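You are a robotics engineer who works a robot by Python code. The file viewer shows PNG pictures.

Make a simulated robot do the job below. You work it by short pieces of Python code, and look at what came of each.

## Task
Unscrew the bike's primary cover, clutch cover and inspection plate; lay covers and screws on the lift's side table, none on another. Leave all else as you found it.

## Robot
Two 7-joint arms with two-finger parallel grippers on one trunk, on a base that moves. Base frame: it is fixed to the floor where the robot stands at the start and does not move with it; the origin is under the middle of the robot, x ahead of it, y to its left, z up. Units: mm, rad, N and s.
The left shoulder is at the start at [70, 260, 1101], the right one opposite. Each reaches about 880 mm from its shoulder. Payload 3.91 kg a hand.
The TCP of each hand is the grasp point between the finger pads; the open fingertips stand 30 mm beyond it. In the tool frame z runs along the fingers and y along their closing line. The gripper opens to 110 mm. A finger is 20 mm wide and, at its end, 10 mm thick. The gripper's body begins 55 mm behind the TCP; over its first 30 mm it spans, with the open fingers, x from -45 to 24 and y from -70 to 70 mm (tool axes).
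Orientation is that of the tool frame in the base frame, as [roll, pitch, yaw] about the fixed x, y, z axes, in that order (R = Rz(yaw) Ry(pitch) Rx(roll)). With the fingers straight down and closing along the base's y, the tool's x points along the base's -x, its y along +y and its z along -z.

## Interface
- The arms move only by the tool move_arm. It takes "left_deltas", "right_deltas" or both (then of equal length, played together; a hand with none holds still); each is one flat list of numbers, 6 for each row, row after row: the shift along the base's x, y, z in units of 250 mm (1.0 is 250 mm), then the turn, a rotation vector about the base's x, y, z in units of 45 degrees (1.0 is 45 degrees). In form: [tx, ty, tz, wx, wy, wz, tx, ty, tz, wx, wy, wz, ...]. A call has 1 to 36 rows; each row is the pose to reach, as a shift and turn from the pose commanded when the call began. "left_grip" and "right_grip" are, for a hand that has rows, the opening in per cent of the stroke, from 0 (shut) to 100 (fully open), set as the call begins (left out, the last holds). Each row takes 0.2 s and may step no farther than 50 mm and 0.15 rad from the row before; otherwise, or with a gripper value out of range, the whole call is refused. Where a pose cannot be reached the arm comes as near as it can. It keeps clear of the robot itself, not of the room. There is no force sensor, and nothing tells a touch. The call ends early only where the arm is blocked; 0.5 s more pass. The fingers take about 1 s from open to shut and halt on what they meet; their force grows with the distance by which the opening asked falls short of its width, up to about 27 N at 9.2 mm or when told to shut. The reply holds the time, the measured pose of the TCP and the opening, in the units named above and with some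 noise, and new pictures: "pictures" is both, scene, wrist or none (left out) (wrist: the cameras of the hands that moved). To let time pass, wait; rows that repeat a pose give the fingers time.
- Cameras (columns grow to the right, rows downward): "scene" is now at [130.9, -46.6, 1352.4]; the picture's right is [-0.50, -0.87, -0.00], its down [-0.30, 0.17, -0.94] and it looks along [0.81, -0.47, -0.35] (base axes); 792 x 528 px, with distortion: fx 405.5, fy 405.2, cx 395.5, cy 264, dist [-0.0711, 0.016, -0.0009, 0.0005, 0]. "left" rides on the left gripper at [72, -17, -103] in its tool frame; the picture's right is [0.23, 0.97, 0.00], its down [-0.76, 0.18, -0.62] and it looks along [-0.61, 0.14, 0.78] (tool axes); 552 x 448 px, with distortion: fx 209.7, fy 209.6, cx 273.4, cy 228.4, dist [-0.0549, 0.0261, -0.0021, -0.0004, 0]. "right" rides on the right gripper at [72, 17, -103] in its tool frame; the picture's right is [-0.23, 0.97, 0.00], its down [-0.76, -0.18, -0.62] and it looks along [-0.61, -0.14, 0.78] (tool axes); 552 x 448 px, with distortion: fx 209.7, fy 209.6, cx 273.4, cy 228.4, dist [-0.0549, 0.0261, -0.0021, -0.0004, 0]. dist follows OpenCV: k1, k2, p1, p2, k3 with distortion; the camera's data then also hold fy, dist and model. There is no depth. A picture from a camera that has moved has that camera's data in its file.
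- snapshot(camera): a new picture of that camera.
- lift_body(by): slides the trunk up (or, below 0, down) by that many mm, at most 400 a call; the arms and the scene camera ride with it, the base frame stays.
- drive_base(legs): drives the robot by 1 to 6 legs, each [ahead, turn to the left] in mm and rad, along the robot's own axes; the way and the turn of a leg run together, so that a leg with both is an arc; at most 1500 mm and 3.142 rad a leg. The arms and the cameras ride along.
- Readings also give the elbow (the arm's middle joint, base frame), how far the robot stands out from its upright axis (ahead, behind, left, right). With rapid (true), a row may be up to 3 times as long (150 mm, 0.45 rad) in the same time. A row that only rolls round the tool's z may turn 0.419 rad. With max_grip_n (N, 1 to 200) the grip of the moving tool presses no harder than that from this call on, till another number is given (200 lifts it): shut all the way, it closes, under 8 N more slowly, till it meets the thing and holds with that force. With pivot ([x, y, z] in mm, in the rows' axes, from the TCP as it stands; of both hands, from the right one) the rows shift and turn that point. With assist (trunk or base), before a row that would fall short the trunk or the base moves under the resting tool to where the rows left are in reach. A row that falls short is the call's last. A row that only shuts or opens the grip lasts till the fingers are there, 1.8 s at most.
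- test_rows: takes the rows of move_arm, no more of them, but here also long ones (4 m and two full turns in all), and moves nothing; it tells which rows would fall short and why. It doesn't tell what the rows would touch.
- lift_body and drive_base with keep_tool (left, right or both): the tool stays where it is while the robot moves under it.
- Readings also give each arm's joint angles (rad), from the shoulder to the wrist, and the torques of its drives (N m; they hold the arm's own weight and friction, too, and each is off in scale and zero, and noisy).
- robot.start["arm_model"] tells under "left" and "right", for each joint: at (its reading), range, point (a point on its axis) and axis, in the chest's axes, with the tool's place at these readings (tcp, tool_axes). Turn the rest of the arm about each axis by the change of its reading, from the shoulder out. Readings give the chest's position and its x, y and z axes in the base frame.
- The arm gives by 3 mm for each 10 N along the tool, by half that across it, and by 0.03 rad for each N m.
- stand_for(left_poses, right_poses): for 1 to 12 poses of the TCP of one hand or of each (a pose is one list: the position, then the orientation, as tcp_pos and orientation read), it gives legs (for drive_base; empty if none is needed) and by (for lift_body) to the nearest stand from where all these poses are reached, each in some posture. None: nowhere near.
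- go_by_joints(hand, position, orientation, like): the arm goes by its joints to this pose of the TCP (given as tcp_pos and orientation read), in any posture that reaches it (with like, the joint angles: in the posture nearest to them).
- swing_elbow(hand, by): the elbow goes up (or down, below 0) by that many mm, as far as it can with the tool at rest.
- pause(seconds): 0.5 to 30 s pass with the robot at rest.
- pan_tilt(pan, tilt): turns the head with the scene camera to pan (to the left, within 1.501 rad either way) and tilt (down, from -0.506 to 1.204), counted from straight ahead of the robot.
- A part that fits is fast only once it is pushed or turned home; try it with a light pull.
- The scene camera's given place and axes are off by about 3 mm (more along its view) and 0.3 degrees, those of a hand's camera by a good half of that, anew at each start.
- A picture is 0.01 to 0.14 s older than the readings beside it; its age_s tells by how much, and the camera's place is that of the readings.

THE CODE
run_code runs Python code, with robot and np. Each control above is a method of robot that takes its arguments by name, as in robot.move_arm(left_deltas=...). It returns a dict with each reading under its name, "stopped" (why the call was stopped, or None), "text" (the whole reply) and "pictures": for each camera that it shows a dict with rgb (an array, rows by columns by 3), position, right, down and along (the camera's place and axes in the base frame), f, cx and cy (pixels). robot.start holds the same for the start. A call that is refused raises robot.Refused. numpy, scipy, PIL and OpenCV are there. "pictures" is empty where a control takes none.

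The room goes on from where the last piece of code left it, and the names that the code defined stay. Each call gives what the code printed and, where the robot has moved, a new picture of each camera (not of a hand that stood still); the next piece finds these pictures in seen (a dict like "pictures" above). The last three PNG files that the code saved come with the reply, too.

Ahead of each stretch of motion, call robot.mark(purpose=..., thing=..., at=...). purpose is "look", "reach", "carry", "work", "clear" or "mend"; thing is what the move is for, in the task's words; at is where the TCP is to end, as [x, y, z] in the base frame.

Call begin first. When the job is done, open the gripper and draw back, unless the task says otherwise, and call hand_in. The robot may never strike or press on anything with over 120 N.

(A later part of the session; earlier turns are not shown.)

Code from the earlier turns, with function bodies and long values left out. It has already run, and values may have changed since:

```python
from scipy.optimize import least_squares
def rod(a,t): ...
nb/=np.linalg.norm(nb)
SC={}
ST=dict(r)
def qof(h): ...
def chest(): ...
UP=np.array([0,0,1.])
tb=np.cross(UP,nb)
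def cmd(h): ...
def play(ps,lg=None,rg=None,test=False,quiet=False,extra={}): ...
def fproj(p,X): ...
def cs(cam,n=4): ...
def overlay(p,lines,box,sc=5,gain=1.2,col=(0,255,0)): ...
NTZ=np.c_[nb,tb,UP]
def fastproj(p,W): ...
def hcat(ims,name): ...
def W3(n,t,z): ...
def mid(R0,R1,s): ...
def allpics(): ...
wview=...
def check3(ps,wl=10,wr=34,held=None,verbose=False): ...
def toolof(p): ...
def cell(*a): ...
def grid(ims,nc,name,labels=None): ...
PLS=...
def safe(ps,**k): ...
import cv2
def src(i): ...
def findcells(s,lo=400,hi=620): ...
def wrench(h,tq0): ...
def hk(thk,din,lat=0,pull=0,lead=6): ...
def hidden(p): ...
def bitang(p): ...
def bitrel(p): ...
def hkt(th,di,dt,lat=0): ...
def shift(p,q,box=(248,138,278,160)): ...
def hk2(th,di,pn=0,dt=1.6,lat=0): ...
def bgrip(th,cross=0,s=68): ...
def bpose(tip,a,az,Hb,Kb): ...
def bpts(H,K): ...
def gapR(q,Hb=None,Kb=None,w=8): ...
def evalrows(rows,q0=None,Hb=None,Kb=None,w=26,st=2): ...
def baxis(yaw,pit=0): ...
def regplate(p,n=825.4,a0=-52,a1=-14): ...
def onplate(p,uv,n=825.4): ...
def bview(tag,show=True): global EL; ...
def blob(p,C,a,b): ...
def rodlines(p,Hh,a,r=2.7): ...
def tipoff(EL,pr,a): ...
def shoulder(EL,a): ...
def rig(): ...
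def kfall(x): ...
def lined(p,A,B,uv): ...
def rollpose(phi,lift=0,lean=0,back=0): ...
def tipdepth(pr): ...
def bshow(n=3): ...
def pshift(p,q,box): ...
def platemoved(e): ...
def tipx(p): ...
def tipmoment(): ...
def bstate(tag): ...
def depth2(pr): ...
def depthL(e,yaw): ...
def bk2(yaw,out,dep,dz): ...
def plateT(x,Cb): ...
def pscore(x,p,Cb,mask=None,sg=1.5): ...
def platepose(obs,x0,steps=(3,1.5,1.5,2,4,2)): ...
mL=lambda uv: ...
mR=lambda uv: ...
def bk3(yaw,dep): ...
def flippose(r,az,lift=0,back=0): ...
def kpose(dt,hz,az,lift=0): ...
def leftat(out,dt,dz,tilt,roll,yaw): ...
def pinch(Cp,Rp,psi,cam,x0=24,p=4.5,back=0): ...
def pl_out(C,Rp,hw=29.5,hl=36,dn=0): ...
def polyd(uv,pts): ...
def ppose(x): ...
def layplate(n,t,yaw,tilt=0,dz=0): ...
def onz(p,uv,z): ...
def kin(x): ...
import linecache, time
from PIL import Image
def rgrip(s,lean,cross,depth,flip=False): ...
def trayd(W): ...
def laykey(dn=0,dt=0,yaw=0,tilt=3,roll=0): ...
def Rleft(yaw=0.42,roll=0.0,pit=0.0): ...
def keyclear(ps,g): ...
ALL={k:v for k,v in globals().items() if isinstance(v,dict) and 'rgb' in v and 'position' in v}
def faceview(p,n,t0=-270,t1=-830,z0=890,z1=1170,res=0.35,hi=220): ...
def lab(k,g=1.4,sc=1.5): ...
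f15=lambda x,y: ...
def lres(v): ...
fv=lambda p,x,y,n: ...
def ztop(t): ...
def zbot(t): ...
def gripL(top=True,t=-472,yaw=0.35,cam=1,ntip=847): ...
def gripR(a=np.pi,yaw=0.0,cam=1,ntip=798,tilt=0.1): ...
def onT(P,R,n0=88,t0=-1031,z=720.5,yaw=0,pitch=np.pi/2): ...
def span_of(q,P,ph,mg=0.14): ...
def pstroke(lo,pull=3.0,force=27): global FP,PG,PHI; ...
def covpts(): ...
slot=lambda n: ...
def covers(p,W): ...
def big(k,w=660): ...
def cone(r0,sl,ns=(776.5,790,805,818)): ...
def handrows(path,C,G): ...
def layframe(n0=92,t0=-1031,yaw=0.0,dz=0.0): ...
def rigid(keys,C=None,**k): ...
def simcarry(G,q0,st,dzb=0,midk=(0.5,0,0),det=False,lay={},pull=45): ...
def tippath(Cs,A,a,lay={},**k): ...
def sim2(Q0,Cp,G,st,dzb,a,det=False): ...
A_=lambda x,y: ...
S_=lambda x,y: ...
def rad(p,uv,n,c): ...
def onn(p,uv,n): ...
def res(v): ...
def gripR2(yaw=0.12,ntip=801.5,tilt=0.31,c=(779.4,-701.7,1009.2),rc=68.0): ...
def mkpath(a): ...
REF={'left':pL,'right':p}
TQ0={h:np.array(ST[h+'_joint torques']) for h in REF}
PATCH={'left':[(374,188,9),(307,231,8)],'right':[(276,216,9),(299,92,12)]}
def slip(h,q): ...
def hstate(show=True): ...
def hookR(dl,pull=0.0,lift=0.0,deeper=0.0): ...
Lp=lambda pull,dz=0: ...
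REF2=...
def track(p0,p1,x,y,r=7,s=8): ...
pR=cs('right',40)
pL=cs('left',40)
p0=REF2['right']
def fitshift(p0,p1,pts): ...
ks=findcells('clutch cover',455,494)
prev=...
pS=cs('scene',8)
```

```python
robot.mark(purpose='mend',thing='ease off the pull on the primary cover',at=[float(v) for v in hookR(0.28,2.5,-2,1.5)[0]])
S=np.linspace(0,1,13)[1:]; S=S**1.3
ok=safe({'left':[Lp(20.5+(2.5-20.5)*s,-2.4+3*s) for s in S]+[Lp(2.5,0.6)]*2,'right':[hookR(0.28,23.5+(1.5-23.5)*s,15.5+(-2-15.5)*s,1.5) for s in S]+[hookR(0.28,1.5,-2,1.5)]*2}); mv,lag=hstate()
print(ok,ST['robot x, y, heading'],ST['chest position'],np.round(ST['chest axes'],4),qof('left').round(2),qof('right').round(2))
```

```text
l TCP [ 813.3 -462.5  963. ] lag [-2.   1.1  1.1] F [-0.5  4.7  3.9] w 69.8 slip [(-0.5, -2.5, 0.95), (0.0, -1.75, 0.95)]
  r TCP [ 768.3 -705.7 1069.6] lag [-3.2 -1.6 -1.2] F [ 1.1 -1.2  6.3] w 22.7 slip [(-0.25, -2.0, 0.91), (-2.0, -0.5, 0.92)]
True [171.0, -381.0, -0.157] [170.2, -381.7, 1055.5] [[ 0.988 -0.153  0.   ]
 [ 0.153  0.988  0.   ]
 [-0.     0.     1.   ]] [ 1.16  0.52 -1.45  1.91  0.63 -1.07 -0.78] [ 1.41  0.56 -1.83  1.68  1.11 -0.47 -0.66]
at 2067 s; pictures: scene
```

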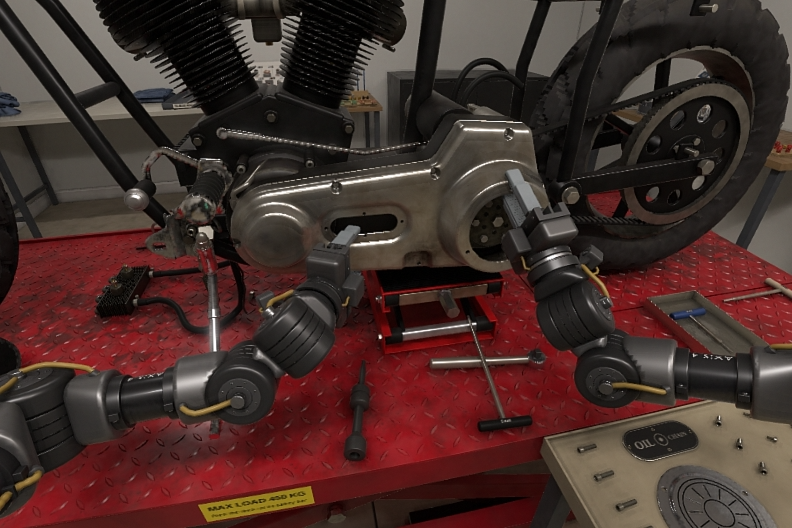

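```python
AP=allpics(); ALL.update(AP)
def bestview(X,face=-nb,n=3,mind=40,maxd=420):
    o=[]
    for k,v in ALL.items():
        try:
            C=np.array(v['position']); d=np.linalg.norm(C-X); c=(C-X)@face/d
            if d>maxd or d<mind or c<0.55 or not covers(v,X[None])[0]: continue
            o.append((c**2*(405 if np.asarray(v['rgb']).shape[0]==528 else 210)/d,k,C))
        except Exception: pass
    o.sort(key=lambda x:-x[0]); r=[]
    for s,k,C in o:
        if all(np.linalg.norm(C-c)>45 for _,c in r): r.append((k,C))
        if len(r)==n: break
    return r
ims=[];lb=[]
for nm,X in(('bottom rear',W3(830,-675,915)),('rear',W3(830,-795,990)),('front top',W3(830,-335,1060)),('front low',W3(830,-345,945))):
    for k,C in bestview(X,n=4,maxd=520):
        ims.append(wview(ALL[k],X,half=62,res=0.27,n=828,hi=170)); lb.append(nm+' '+k[-12:]+str((C@NTZ).round()))
grid(ims,4,'a.png',labels=lb)
```

```text
at 2067 s; pictures: a.png
```

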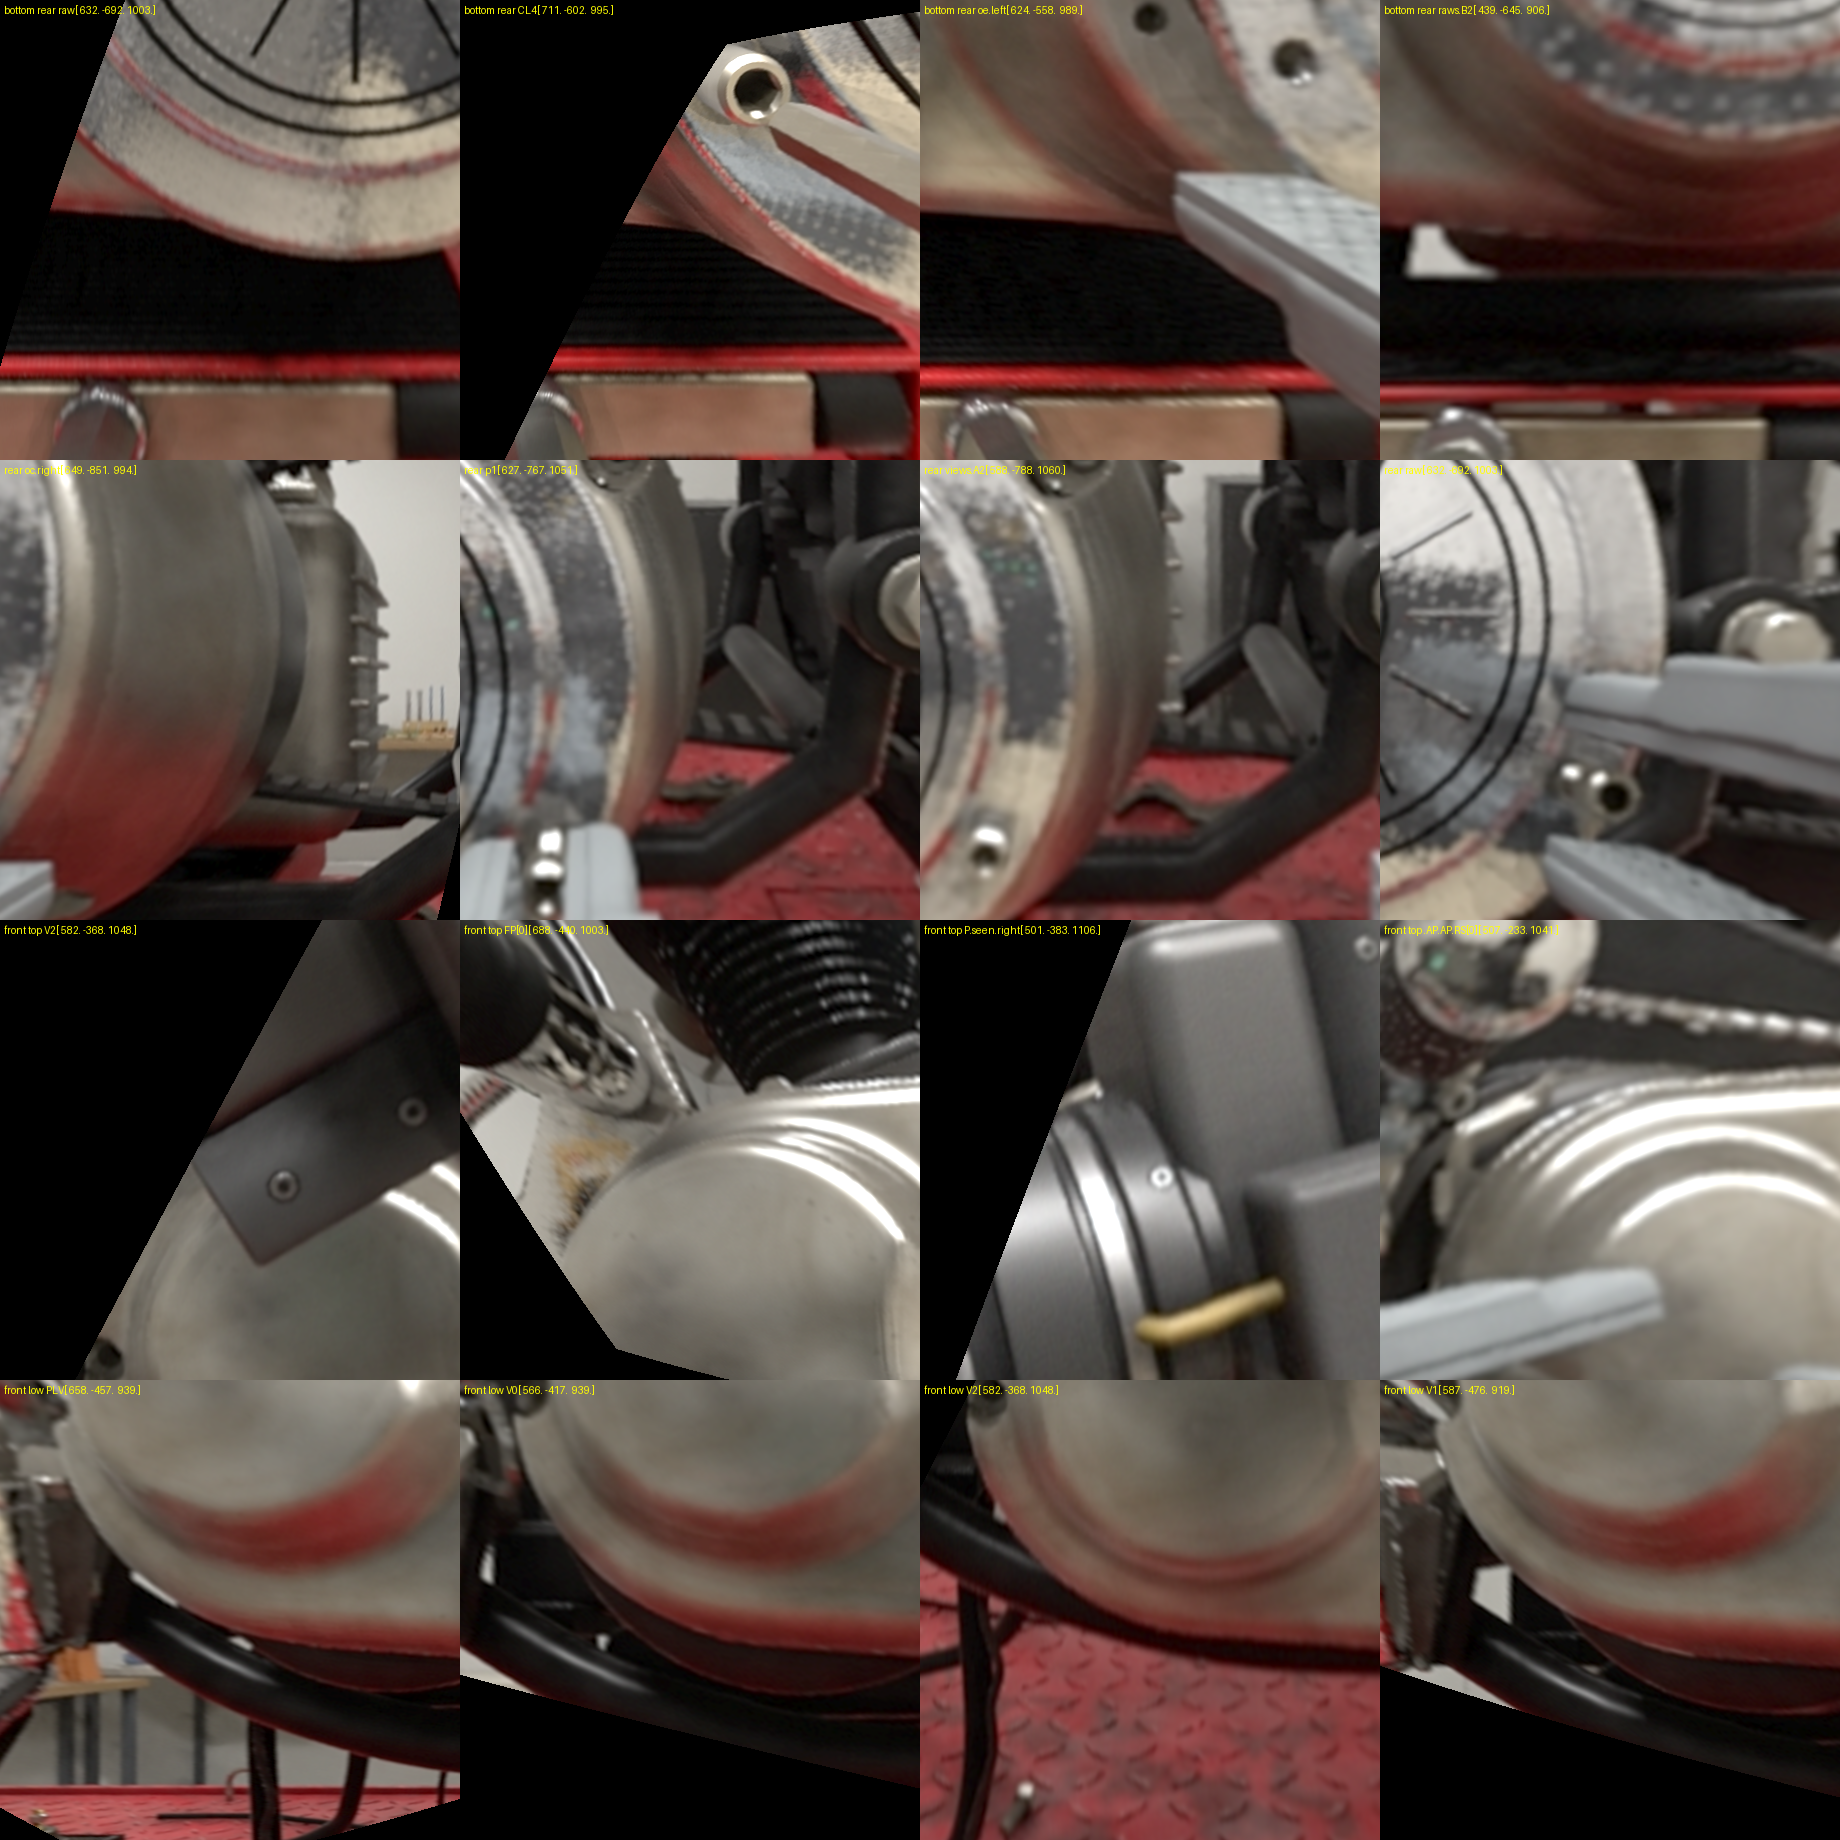

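```python
pS=cs('scene',40); pL=cs('left',40); pR=cs('right',40)
def gam(p,box,sc,hi,g=0.55):
    a=np.asarray(p['rgb'],np.float32)[box[1]:box[3],box[0]:box[2]]; a=cv2.resize(a,None,fx=sc,fy=sc,interpolation=cv2.INTER_CUBIC); return Image.fromarray((np.clip(a/hi,0,1)**g*255).astype(np.uint8))
hcat([gam(FP[0],(85,35,300,160),4,45),gam(pS,(320,205,405,245),11,45)],'a.png')
hcat([gam(pR,(270,100,552,290),4,70),gam(pL,(290,175,400,260),7,60)],'b.png')
ims=[]
for k in('front','botfront','botmid','botrear','rear','toprear','topcorner','topmid'):
    X=SC[k]; c=fproj(pS,X[None])[0].astype(int); ims.append(gam(pS,(c[0]-14,c[1]-14,c[0]+14,c[1]+14),8,200,0.8))
hcat(ims,'c.png')
```

```text
at 2067 s; pictures: a.png, b.png, c.png
```

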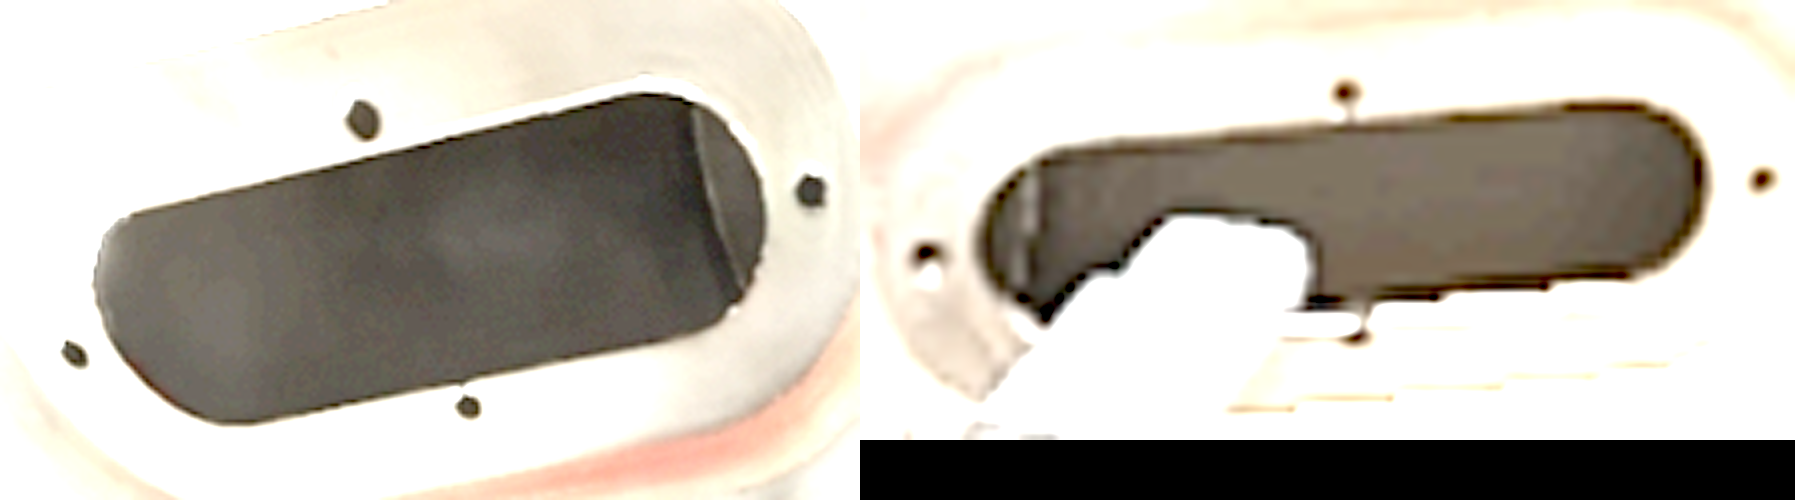

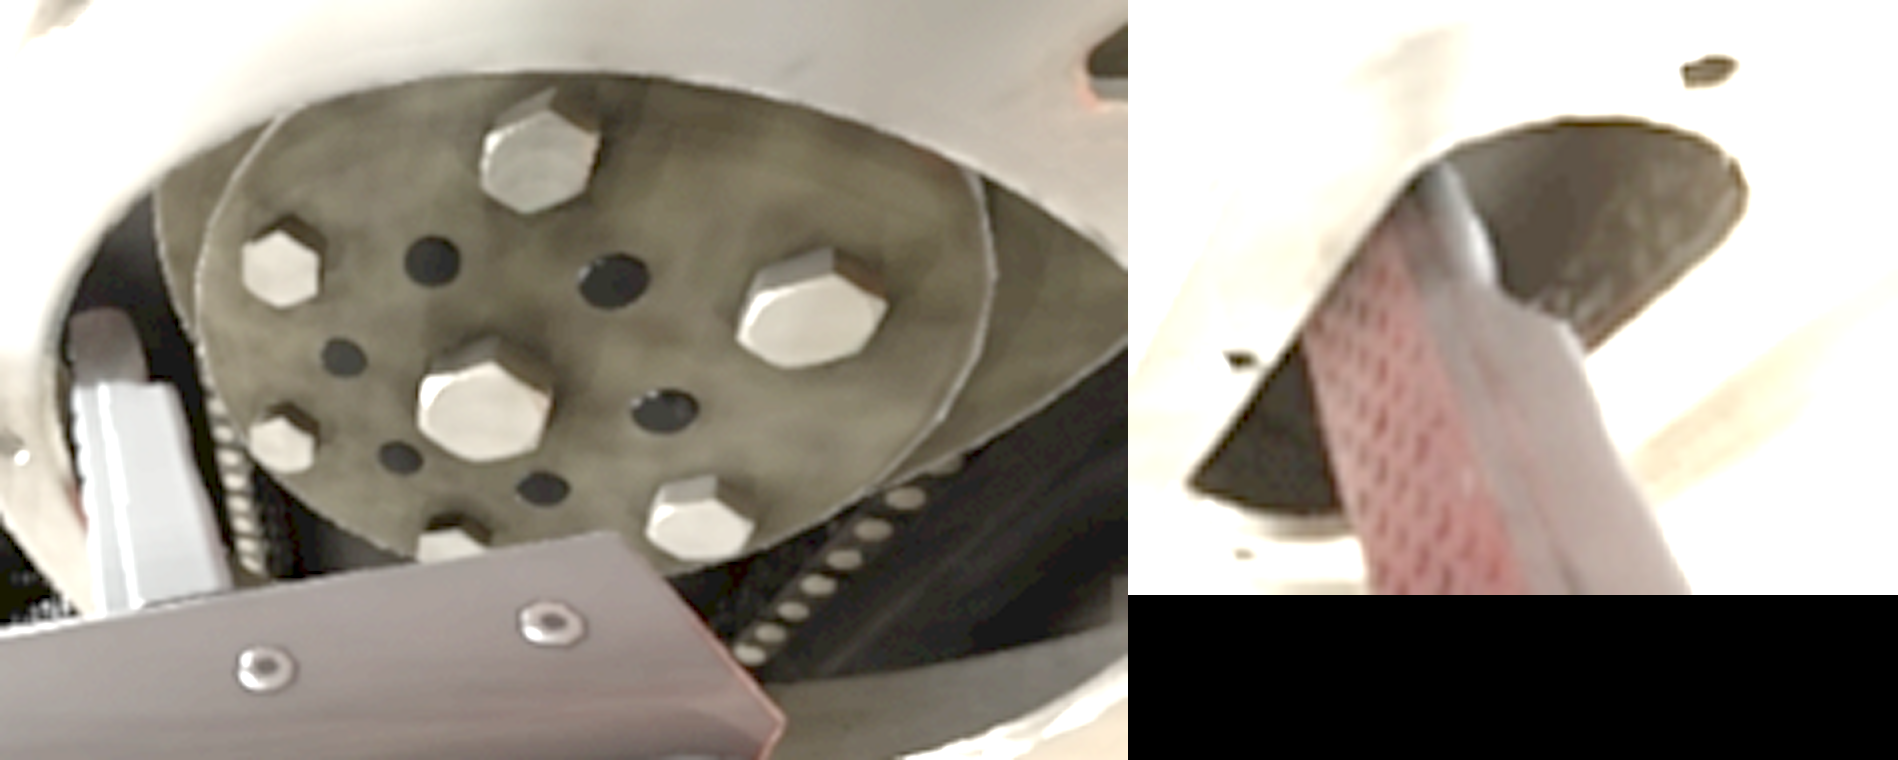

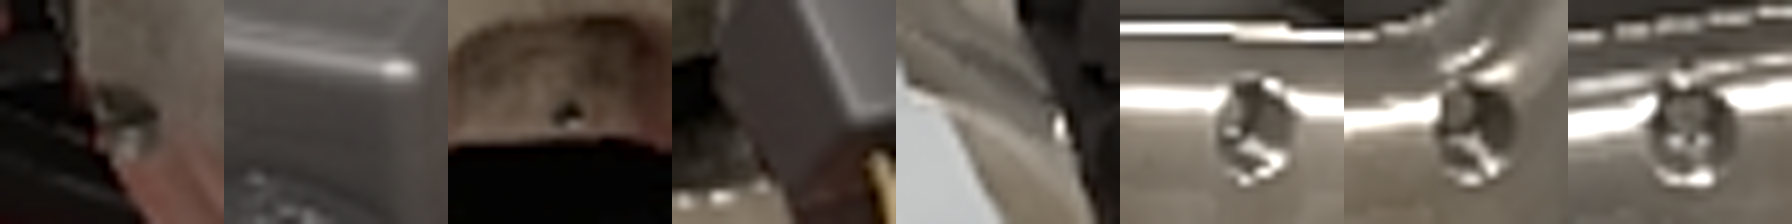

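```python
robot.mark(purpose='mend',thing='seat both grips on the primary cover again',at=[float(v) for v in hookR(0.14,0,0,2)[0]])
play({'left':[cmd('left')],'right':[cmd('right')]},lg=77,rg=31,quiet=True)
P2,R2=hookR(0.14,0,0,2.0); P2=P2+R2[:,1]*0.3; PL2=Lp(-1.2,0.0)
ok=safe({'left':[Lp(1,0),Lp(-0.5,0),PL2,PL2],'right':[hookR(0.22,0.5,-0.8,1.7),hookR(0.15,0,-0.3,2),(P2,R2),(P2,R2)]})
TQ0={h:np.array(ST[h+'_joint torques']) for h in REF}; o0={h:toolof(cs(h,8)) for h in REF}; print({h:(o0[h][0]@NTZ).round(1) for h in o0})
play({'left':[PL2],'right':[(P2,R2)]},lg=0,rg=0,extra={'max_grip_n':200},quiet=True)
REF={h:cs(h,30) for h in REF}; ACT0={h:toolof(REF[h]) for h in REF}; pS=cs('scene',8); hstate(); GG={'left':PL2,'right':(P2,R2)}
hcat([overlay(REF['left'],[],(170,140,400,270),4,gain=1.4),overlay(REF['right'],[],(200,70,380,270),4,gain=1.8)],'a.png')
```

```text
{'left': array([ 817.2, -462.9,  961. ]), 'right': array([ 774.8, -705.2, 1073.4])}
  l TCP [ 818.  -461.7  961.7] lag [-1.   1.9  0.4] F [-0.6 -0.1 -0.7] w 69.8 slip [(0.0, 0.0, 0.95), (0.0, 0.0, 0.98)]
  r TCP [ 774.5 -704.8 1073.2] lag [ 0.2 -0.9 -1.2] F [ 0.4 -0.3 -2.4] w 21.2 slip [(0.0, 0.0, 0.98), (0.0, 0.0, 0.89)]
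at 2070 s; pictures: scene, right, left, a.png
```

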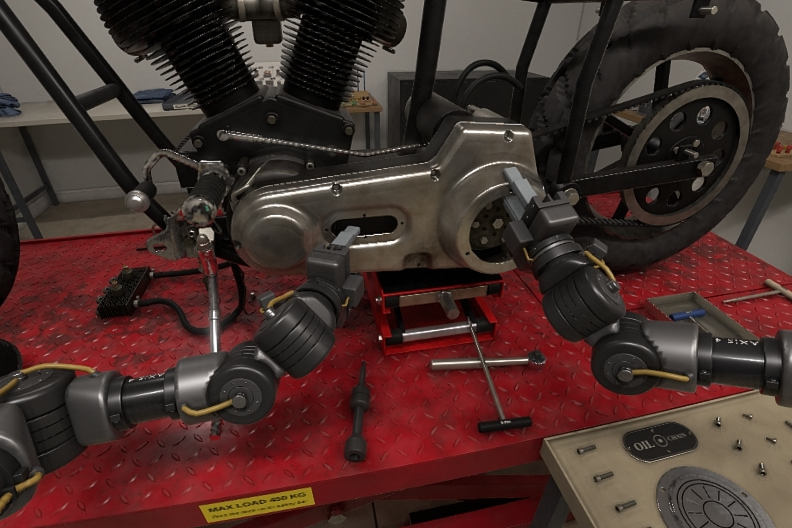

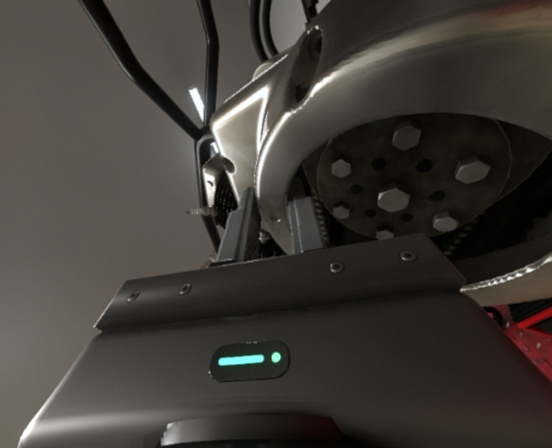

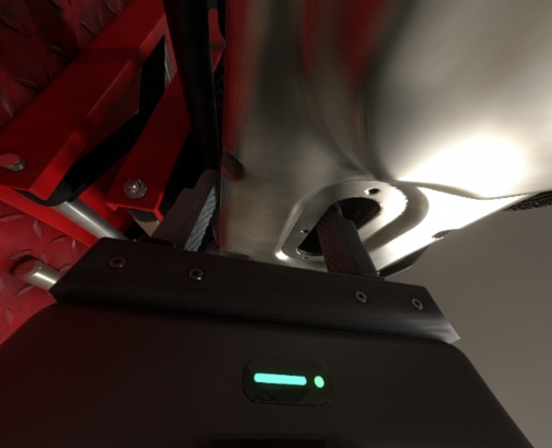

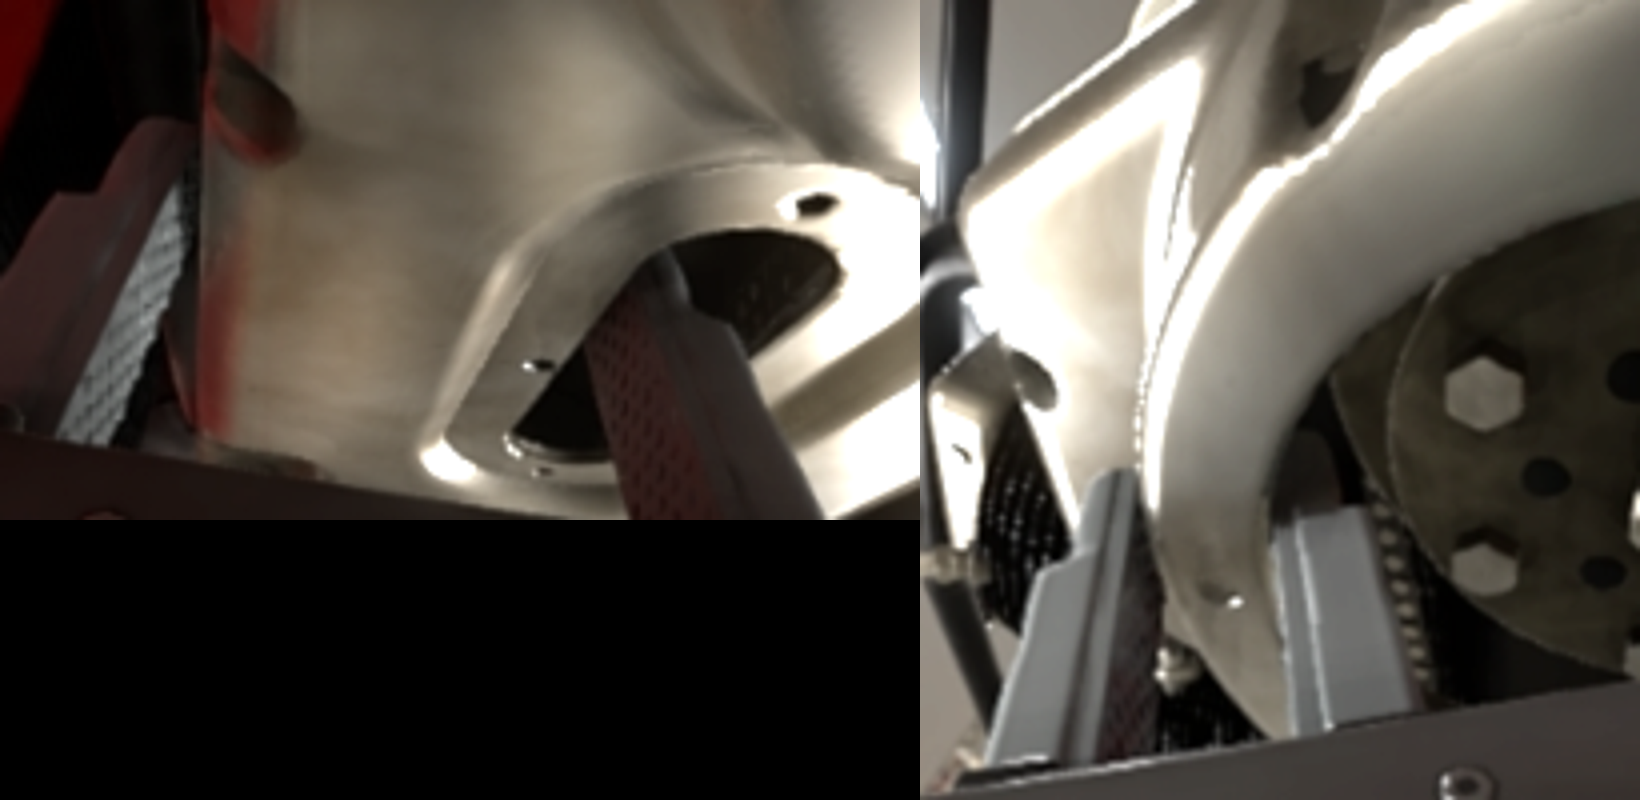

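```python
PATCH['right']=[(276,219,8),(303,92,11)]; PATCH['left']=[(372,190,9),(305,231,8)]; CH0=chest()[0].copy()
def pp(pl,dn,pr,lf): return {'left':(GG['left'][0]-nb*pl-UP*dn,GG['left'][1]),'right':(GG['right'][0]-nb*pr+UP*lf,GG['right'][1])}
def pullto(a,n=2):
    global prev
    rows=[pp(*[p_+(x-p_)*(i+1)/n for p_,x in zip(prev,a)]) for i in range(n)]; ok=safe({h:[r[h] for r in rows] for h in GG}); prev=a
    lean=(chest()[0]-CH0)@nb; print(a,'lean',lean.round(1)); mv,lag=hstate(); F={h:wrench(h,TQ0[h])[0] for h in GG}; print('   sum',(F['left']+F['right']).round())
    sl=max([abs(v) for h in REF for s in slip(h,hstate.o[h]) for v in s[:2] if s[2]>0.7]+[0])
    return ok and max(mv.values())<5 and lean<13 and sl<3.2 and ST['right_gripper_width']<25 and ST['left_gripper_width']<72
robot.mark(purpose='work',thing='pull the primary cover off its seat',at=[float(v) for v in GG['right'][0]-nb*45]); prev=(0,0,0,0)
for a in((8,6,8,3),(11.5,9,12,6),(14.5,11,15,8),(17,12.5,17,9.5),(19.5,14,19,11)):
    if not pullto(a): break
pS=cs('scene',8); overlay(pS,[],(215,100,575,295),4,gain=1.3).save('a.png')
```

```text
(8, 6, 8, 3) lean 1.9
  l TCP [ 817.7 -462.   961.6] lag [6.7 1.6 6.3] F [-13.8   3.1 -17.8] w 69.8 slip [(-0.25, -0.75, 0.94), (0.0, -0.25, 0.95)]
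  r TCP [ 774.6 -706.4 1075. ] lag [ 8.2 -2.5 -2.4] F [-19.4  -0.8  -0.4] w 20.9 slip [(0.25, 0.0, 0.96), (0.5, -0.25, 0.94)]
   sum [-33.   2. -18.]
(11.5, 9, 12, 6) lean 4.2
  l TCP [ 815.5 -463.3  962.1] lag [8.  0.2 9.8] F [-19.1   2.3 -22.7] w 70.6 slip [(-0.25, -1.25, 0.93), (-0.25, -0.5, 0.96)]
  r TCP [ 773.1 -705.2 1074.6] lag [10.8 -1.2 -5.9] F [-31.4  -2.2   2.5] w 20.6 slip [(0.25, -0.25, 0.95), (1.0, -0.25, 0.92)]
   sum [-50.   0. -20.]
(14.5, 11, 15, 8) lean 4.7
  l TCP [ 813.6 -462.8  961.6] lag [ 9.1  0.8 11.2] F [-19.5   1.3 -26.3] w 70.5 slip [(-0.75, -3.0, 0.94), (-0.5, -2.75, 0.96)]
  r TCP [ 772.5 -705.5 1073. ] lag [13.1 -1.5 -9.5] F [-33.3  -2.8   7.5] w 20.5 slip [(0.5, -2.25, 0.84), (0.5, -1.5, 0.91)]
   sum [-53.  -1. -19.]
(17, 12.5, 17, 9.5) lean 3.5
  l TCP [ 811.5 -462.2  959.8] lag [ 9.5  1.3 11. ] F [-18.1  -0.5 -31.3] w 70.5 slip [(-1.5, -6.5, 0.93), (-0.75, -5.75, 0.95)]
  r TCP [ 770.2 -706.1 1072.3] lag [ 12.9  -2.2 -11.6] F [-38.4  -2.   11. ] w 20.5 slip [(0.5, -3.5, 0.89), (0.25, -2.0, 0.92)]
   sum [-56.  -2. -20.]
at 2073 s; pictures: scene, right, left, a.png
```

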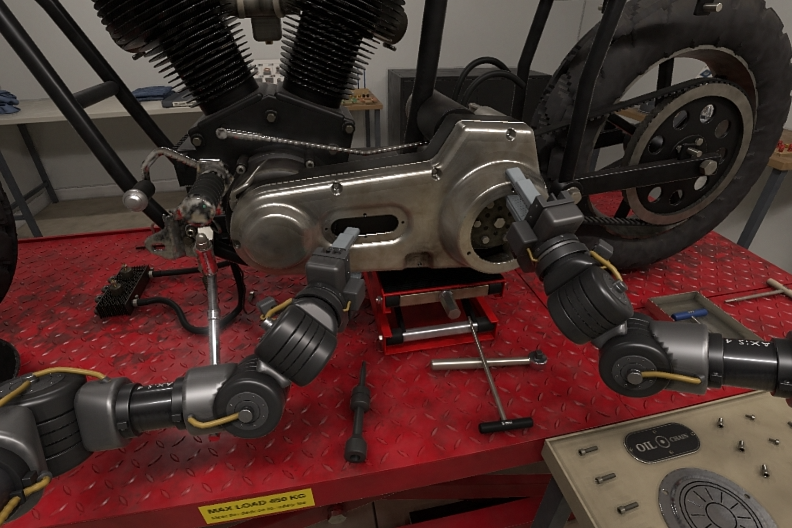

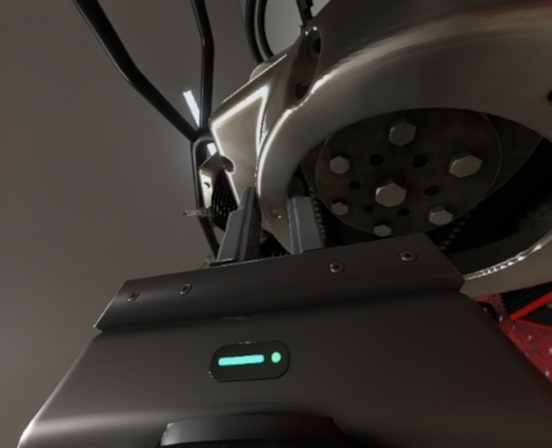

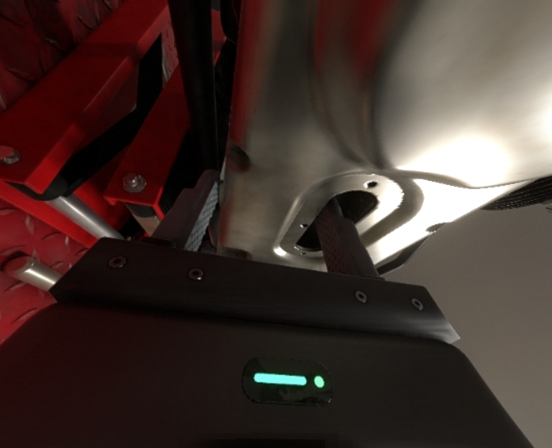

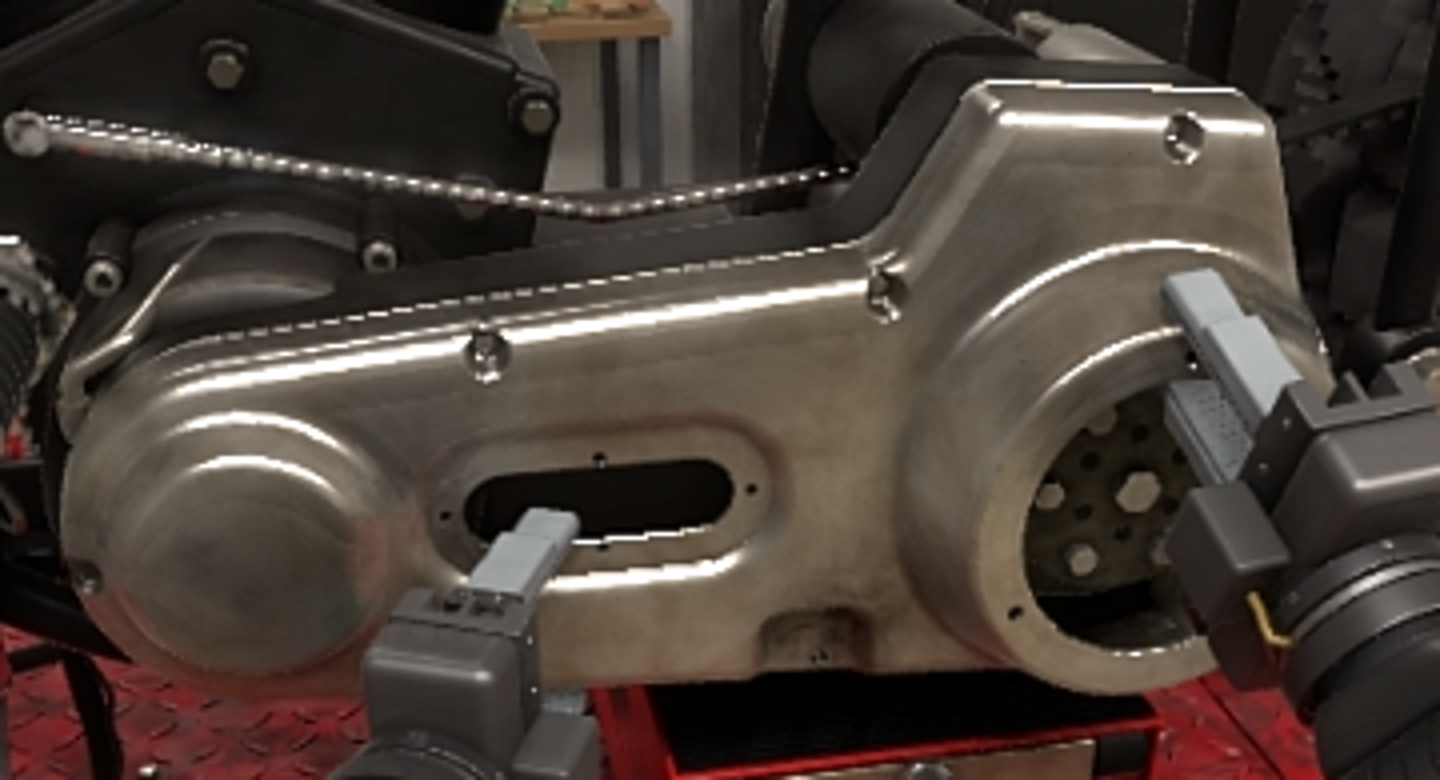

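```python
robot.mark(purpose='mend',thing='ease off the pull on the primary cover',at=[float(v) for v in pp(6.5,0,3,0)['right'][0]])
pullto((6.5,0.5,3.0,-0.5),n=5); print(qof('left').round(2),qof('right').round(2)); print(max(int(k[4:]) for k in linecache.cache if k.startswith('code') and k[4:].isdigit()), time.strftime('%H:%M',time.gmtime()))
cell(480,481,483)
```

```text
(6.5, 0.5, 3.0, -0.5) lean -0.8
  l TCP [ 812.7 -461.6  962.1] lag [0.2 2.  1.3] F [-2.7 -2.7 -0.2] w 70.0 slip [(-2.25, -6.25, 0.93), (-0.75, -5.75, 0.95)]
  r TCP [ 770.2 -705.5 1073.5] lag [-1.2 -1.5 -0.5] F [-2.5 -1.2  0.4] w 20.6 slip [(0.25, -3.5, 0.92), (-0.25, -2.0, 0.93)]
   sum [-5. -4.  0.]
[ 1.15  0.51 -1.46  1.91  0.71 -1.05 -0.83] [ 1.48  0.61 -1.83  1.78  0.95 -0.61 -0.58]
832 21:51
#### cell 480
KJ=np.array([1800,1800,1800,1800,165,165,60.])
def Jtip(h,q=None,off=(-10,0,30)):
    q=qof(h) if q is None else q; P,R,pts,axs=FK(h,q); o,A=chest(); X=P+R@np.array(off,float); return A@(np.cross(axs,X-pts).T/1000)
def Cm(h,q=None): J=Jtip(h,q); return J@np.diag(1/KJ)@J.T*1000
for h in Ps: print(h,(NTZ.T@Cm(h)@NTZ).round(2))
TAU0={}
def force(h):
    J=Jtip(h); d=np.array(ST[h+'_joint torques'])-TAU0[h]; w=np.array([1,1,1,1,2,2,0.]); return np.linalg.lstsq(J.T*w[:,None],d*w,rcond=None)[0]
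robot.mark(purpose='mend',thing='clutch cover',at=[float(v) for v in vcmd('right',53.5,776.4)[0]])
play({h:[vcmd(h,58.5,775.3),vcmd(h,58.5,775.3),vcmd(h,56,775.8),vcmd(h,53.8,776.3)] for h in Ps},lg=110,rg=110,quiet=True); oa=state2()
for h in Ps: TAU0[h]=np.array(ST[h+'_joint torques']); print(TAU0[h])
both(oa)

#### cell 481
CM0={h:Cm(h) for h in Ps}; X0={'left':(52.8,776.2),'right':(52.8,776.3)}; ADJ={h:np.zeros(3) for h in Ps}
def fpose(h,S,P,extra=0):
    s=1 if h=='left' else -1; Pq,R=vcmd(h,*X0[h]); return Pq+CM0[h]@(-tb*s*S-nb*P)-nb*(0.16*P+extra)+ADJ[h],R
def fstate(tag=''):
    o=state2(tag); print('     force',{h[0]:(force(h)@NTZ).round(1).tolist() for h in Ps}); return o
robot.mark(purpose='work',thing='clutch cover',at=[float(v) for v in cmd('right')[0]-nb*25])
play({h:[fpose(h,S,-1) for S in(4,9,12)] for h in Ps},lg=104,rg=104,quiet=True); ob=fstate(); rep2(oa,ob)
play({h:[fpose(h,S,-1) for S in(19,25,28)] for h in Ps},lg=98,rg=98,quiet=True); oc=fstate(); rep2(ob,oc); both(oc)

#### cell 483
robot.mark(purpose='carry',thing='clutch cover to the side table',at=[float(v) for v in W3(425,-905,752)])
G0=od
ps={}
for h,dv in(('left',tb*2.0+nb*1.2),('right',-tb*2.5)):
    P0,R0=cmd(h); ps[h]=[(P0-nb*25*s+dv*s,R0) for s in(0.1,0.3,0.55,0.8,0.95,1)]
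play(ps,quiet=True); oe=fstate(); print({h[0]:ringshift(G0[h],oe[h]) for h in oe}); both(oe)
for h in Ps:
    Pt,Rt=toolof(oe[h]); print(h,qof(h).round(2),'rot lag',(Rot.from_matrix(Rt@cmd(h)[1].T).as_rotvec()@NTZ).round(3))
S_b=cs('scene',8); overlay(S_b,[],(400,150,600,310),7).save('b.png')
at 2075 s; pictures: scene
```

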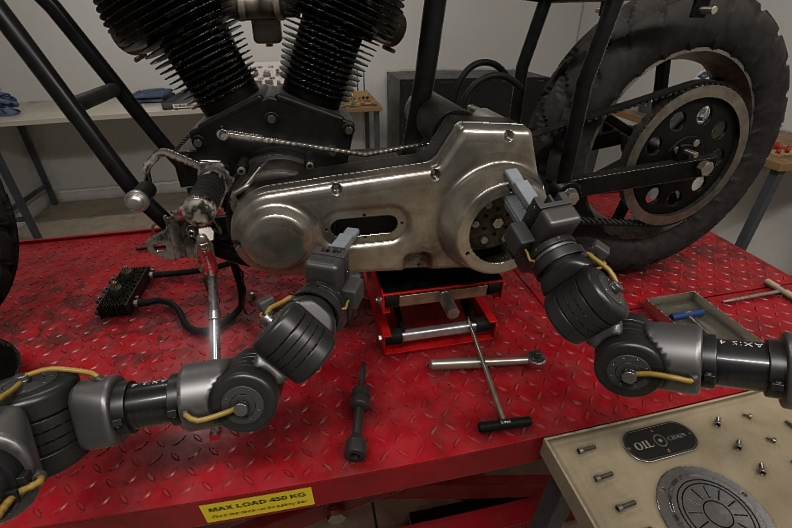

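```python
R3=rod(tb,-0.14)@GG['right'][1]; P3=W3(774.3,-703.6,1071.3); RL3=GG['left'][1]; PL3=W3(819.3,-513.5,959.6)
robot.mark(purpose='mend',thing='grip the primary cover anew with both fingers hooked',at=[float(v) for v in PL3])
play({'left':[cmd('left')],'right':[cmd('right')]},lg=83,rg=31,quiet=True); Pl0=cmd('left')[0]; Pr0,Rr0=cmd('right'); S=(0.15,0.45,0.75,0.94,1,1)
ps={'left':[(Pl0+(PL3-Pl0)*s,RL3) for s in S],'right':[(Pr0+(P3-Pr0)*s,mid(Rr0,R3,s)) for s in S]}; m=check3(ps,wl=83,wr=31); ok=safe(ps)
TQ0={h:np.array(ST[h+'_joint torques']) for h in REF}; o0={h:toolof(cs(h,8)) for h in REF}; print({h:(o0[h][0]@NTZ).round(1) for h in o0})
play({'left':[(PL3,RL3)],'right':[(P3,R3)]},lg=0,rg=0,extra={'max_grip_n':200},quiet=True); GG={'left':(PL3,RL3),'right':(P3,R3)}
REF={h:cs(h,30) for h in REF}; ACT0={h:toolof(REF[h]) for h in REF}; pS=cs('scene',8)
cl=[fproj(REF['left'],W3(829,PLS[k]@tb,PLS[k][2])[None])[0].round().astype(int) for k in('plL','plB')]; PATCH['left']=[(int(c[0]),int(c[1]),9) for c in cl]; PATCH['right']=[(272,215,8),(297,92,11)]; print(PATCH); hstate()
hcat([overlay(REF['left'],[],(170,100,420,270),3,gain=1.4),overlay(REF['right'],[],(200,70,380,270),3,gain=1.8),overlay(pS,[],(320,195,420,285),6,gain=1.4)],'a.png')
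```

```text
rows 6 {'arms': 122.0, 'envL': -32.0, 'envR': -36.0, 'forearms': 53.0, 'furn': 99.0, 'mgL': 0.62, 'mgR': 0.35} qL [ 1.17  0.38 -1.46  1.78  0.67 -1.06 -0.82] qR [ 1.4   0.54 -1.83  1.65  1.12 -0.45 -0.66]
{'left': array([ 819.1, -512.2,  959.1]), 'right': array([ 774.6, -706. , 1070.2])}
{'left': [(471, 104, 9), (337, 197, 9)], 'right': [(272, 215, 8), (297, 92, 11)]}
  l TCP [ 818.7 -512.6  959.5] lag [-0.6  0.9 -0.1] F [ 1.  -1.4  0.2] w 73.8 slip [(0.25, -0.25, 0.87), (0.0, 0.0, 0.99)]
  r TCP [ 774.4 -705.3 1069.9] lag [ 0.1 -1.7 -1.4] F [ 0.9 -0.3 -2.5] w 23.8 slip [(0.0, 0.0, 0.99), (0.0, 0.0, 0.94)]
at 2078 s; pictures: scene, right, left, a.png
```

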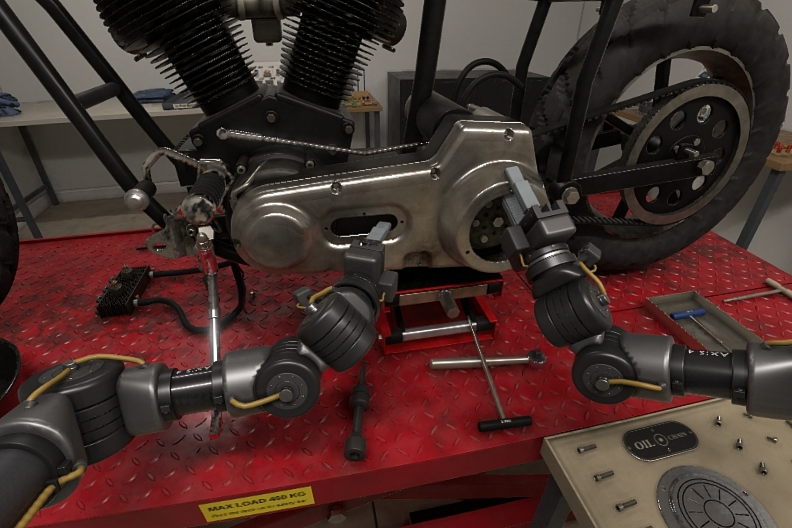

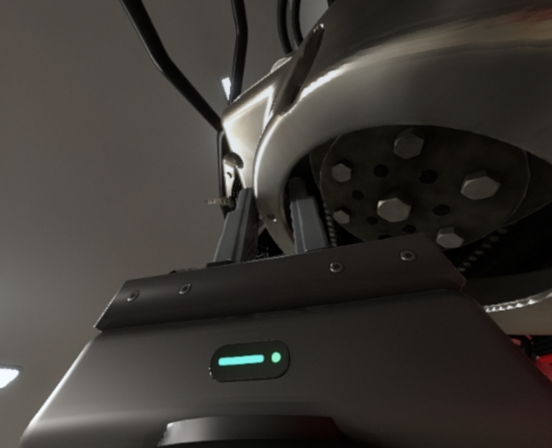

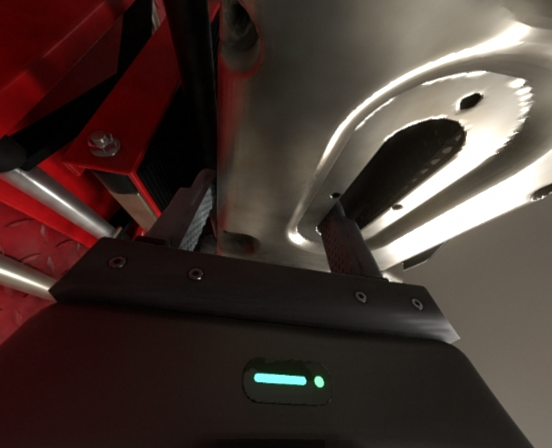

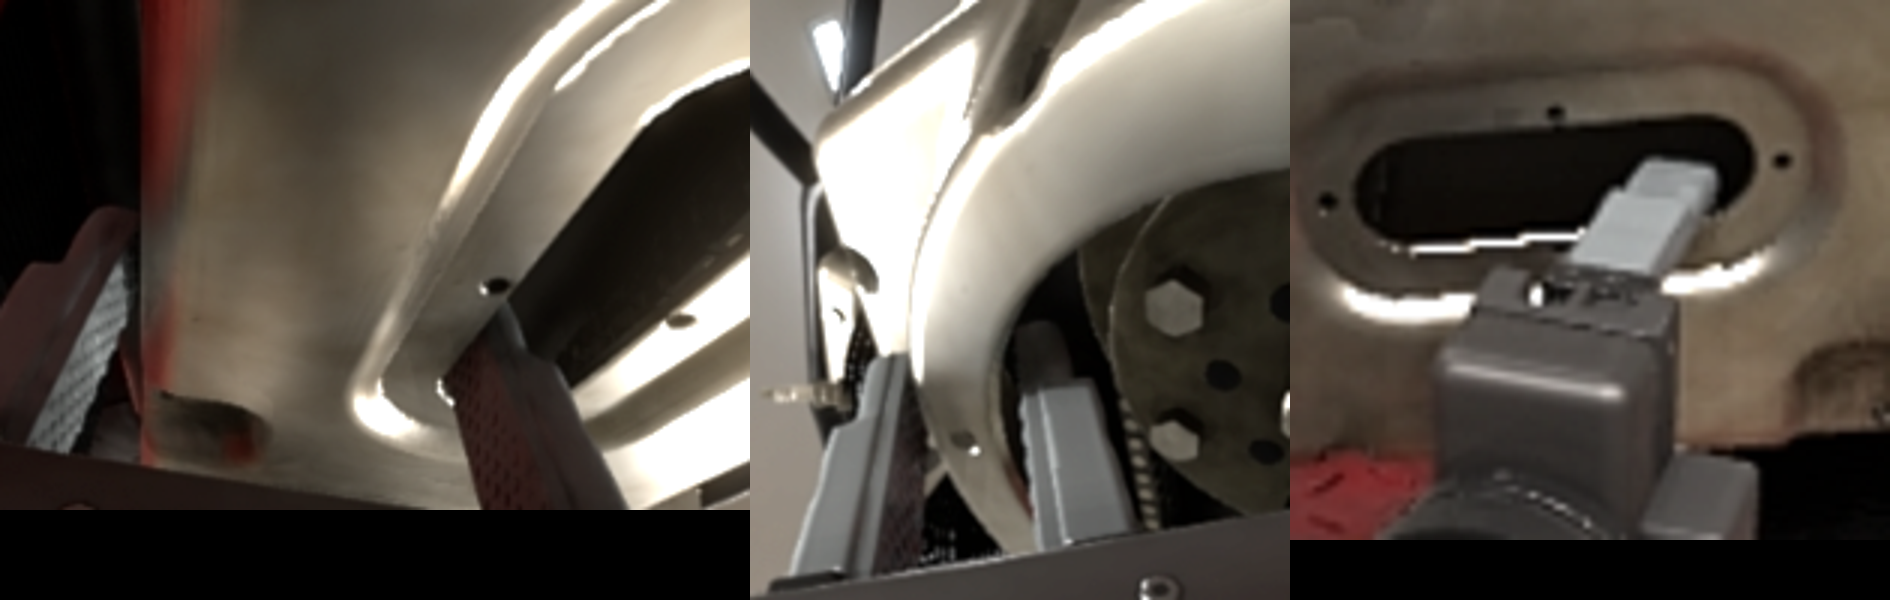

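```python
def hs(tag=''):
    A={h:toolof(cs(h,5)) for h in GG}; F={h:wrench(h,TQ0[h])[0] for h in GG}; lean=(chest()[0]-CH0)@nb
    print(tag,'lean',lean.round(1),*[f"| {h[0]} moved {((A[h][0]-ACT0[h][0])@NTZ).round(1)} F {F[h].round()} w {ST[h+'_gripper_width']}" for h in GG],'| pull',round(-F['left'][0]-F['right'][0])); return {h:(A[h][0]-ACT0[h][0])@NTZ for h in GG},F,lean
OFF={'left':np.zeros(3),'right':np.zeros(3)}
def offto(l,r,n=2):
    new={'left':np.array(l,float),'right':np.array(r,float)}; ok=safe({h:[(GG[h][0]+W3(*(OFF[h]+(new[h]-OFF[h])*(i+1)/n)),GG[h][1]) for i in range(n)] for h in GG}); OFF.update(new); return ok
robot.mark(purpose='work',thing='pull the primary cover off its seat',at=[float(v) for v in GG['right'][0]-nb*45])
for s,dn in((8,3),(14,5),(19,7),(23,8)):
    ok=offto((0.5,-s,-dn),(-3,0,0)); mv,F,lean=hs(s)
    if not ok or F['left'][1]<-27 or ST['left_gripper_width']>82: break
pS=cs('scene',8); pL=cs('left',8); hcat([overlay(pL,[],(170,100,420,270),3,gain=1.4),overlay(pS,[],(320,195,420,285),6,gain=1.4)],'a.png')
```

```text
8 lean -0.8 | l moved [ 0.6 -0.5  1.3] F [  4. -16.  -6.] w 73.8 | r moved [-1.7 -0.7  0.8] F [-12.   6.  -2.] w 23.6 | pull 7
14 lean -1.5 | l moved [ 0.4 -2.2 -0.6] F [  7. -28.  -9.] w 73.9 | r moved [ 0.1 -0.8  1. ] F [-15.   9.  -0.] w 23.5 | pull 7
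at 2080 s; pictures: scene, a.png
```

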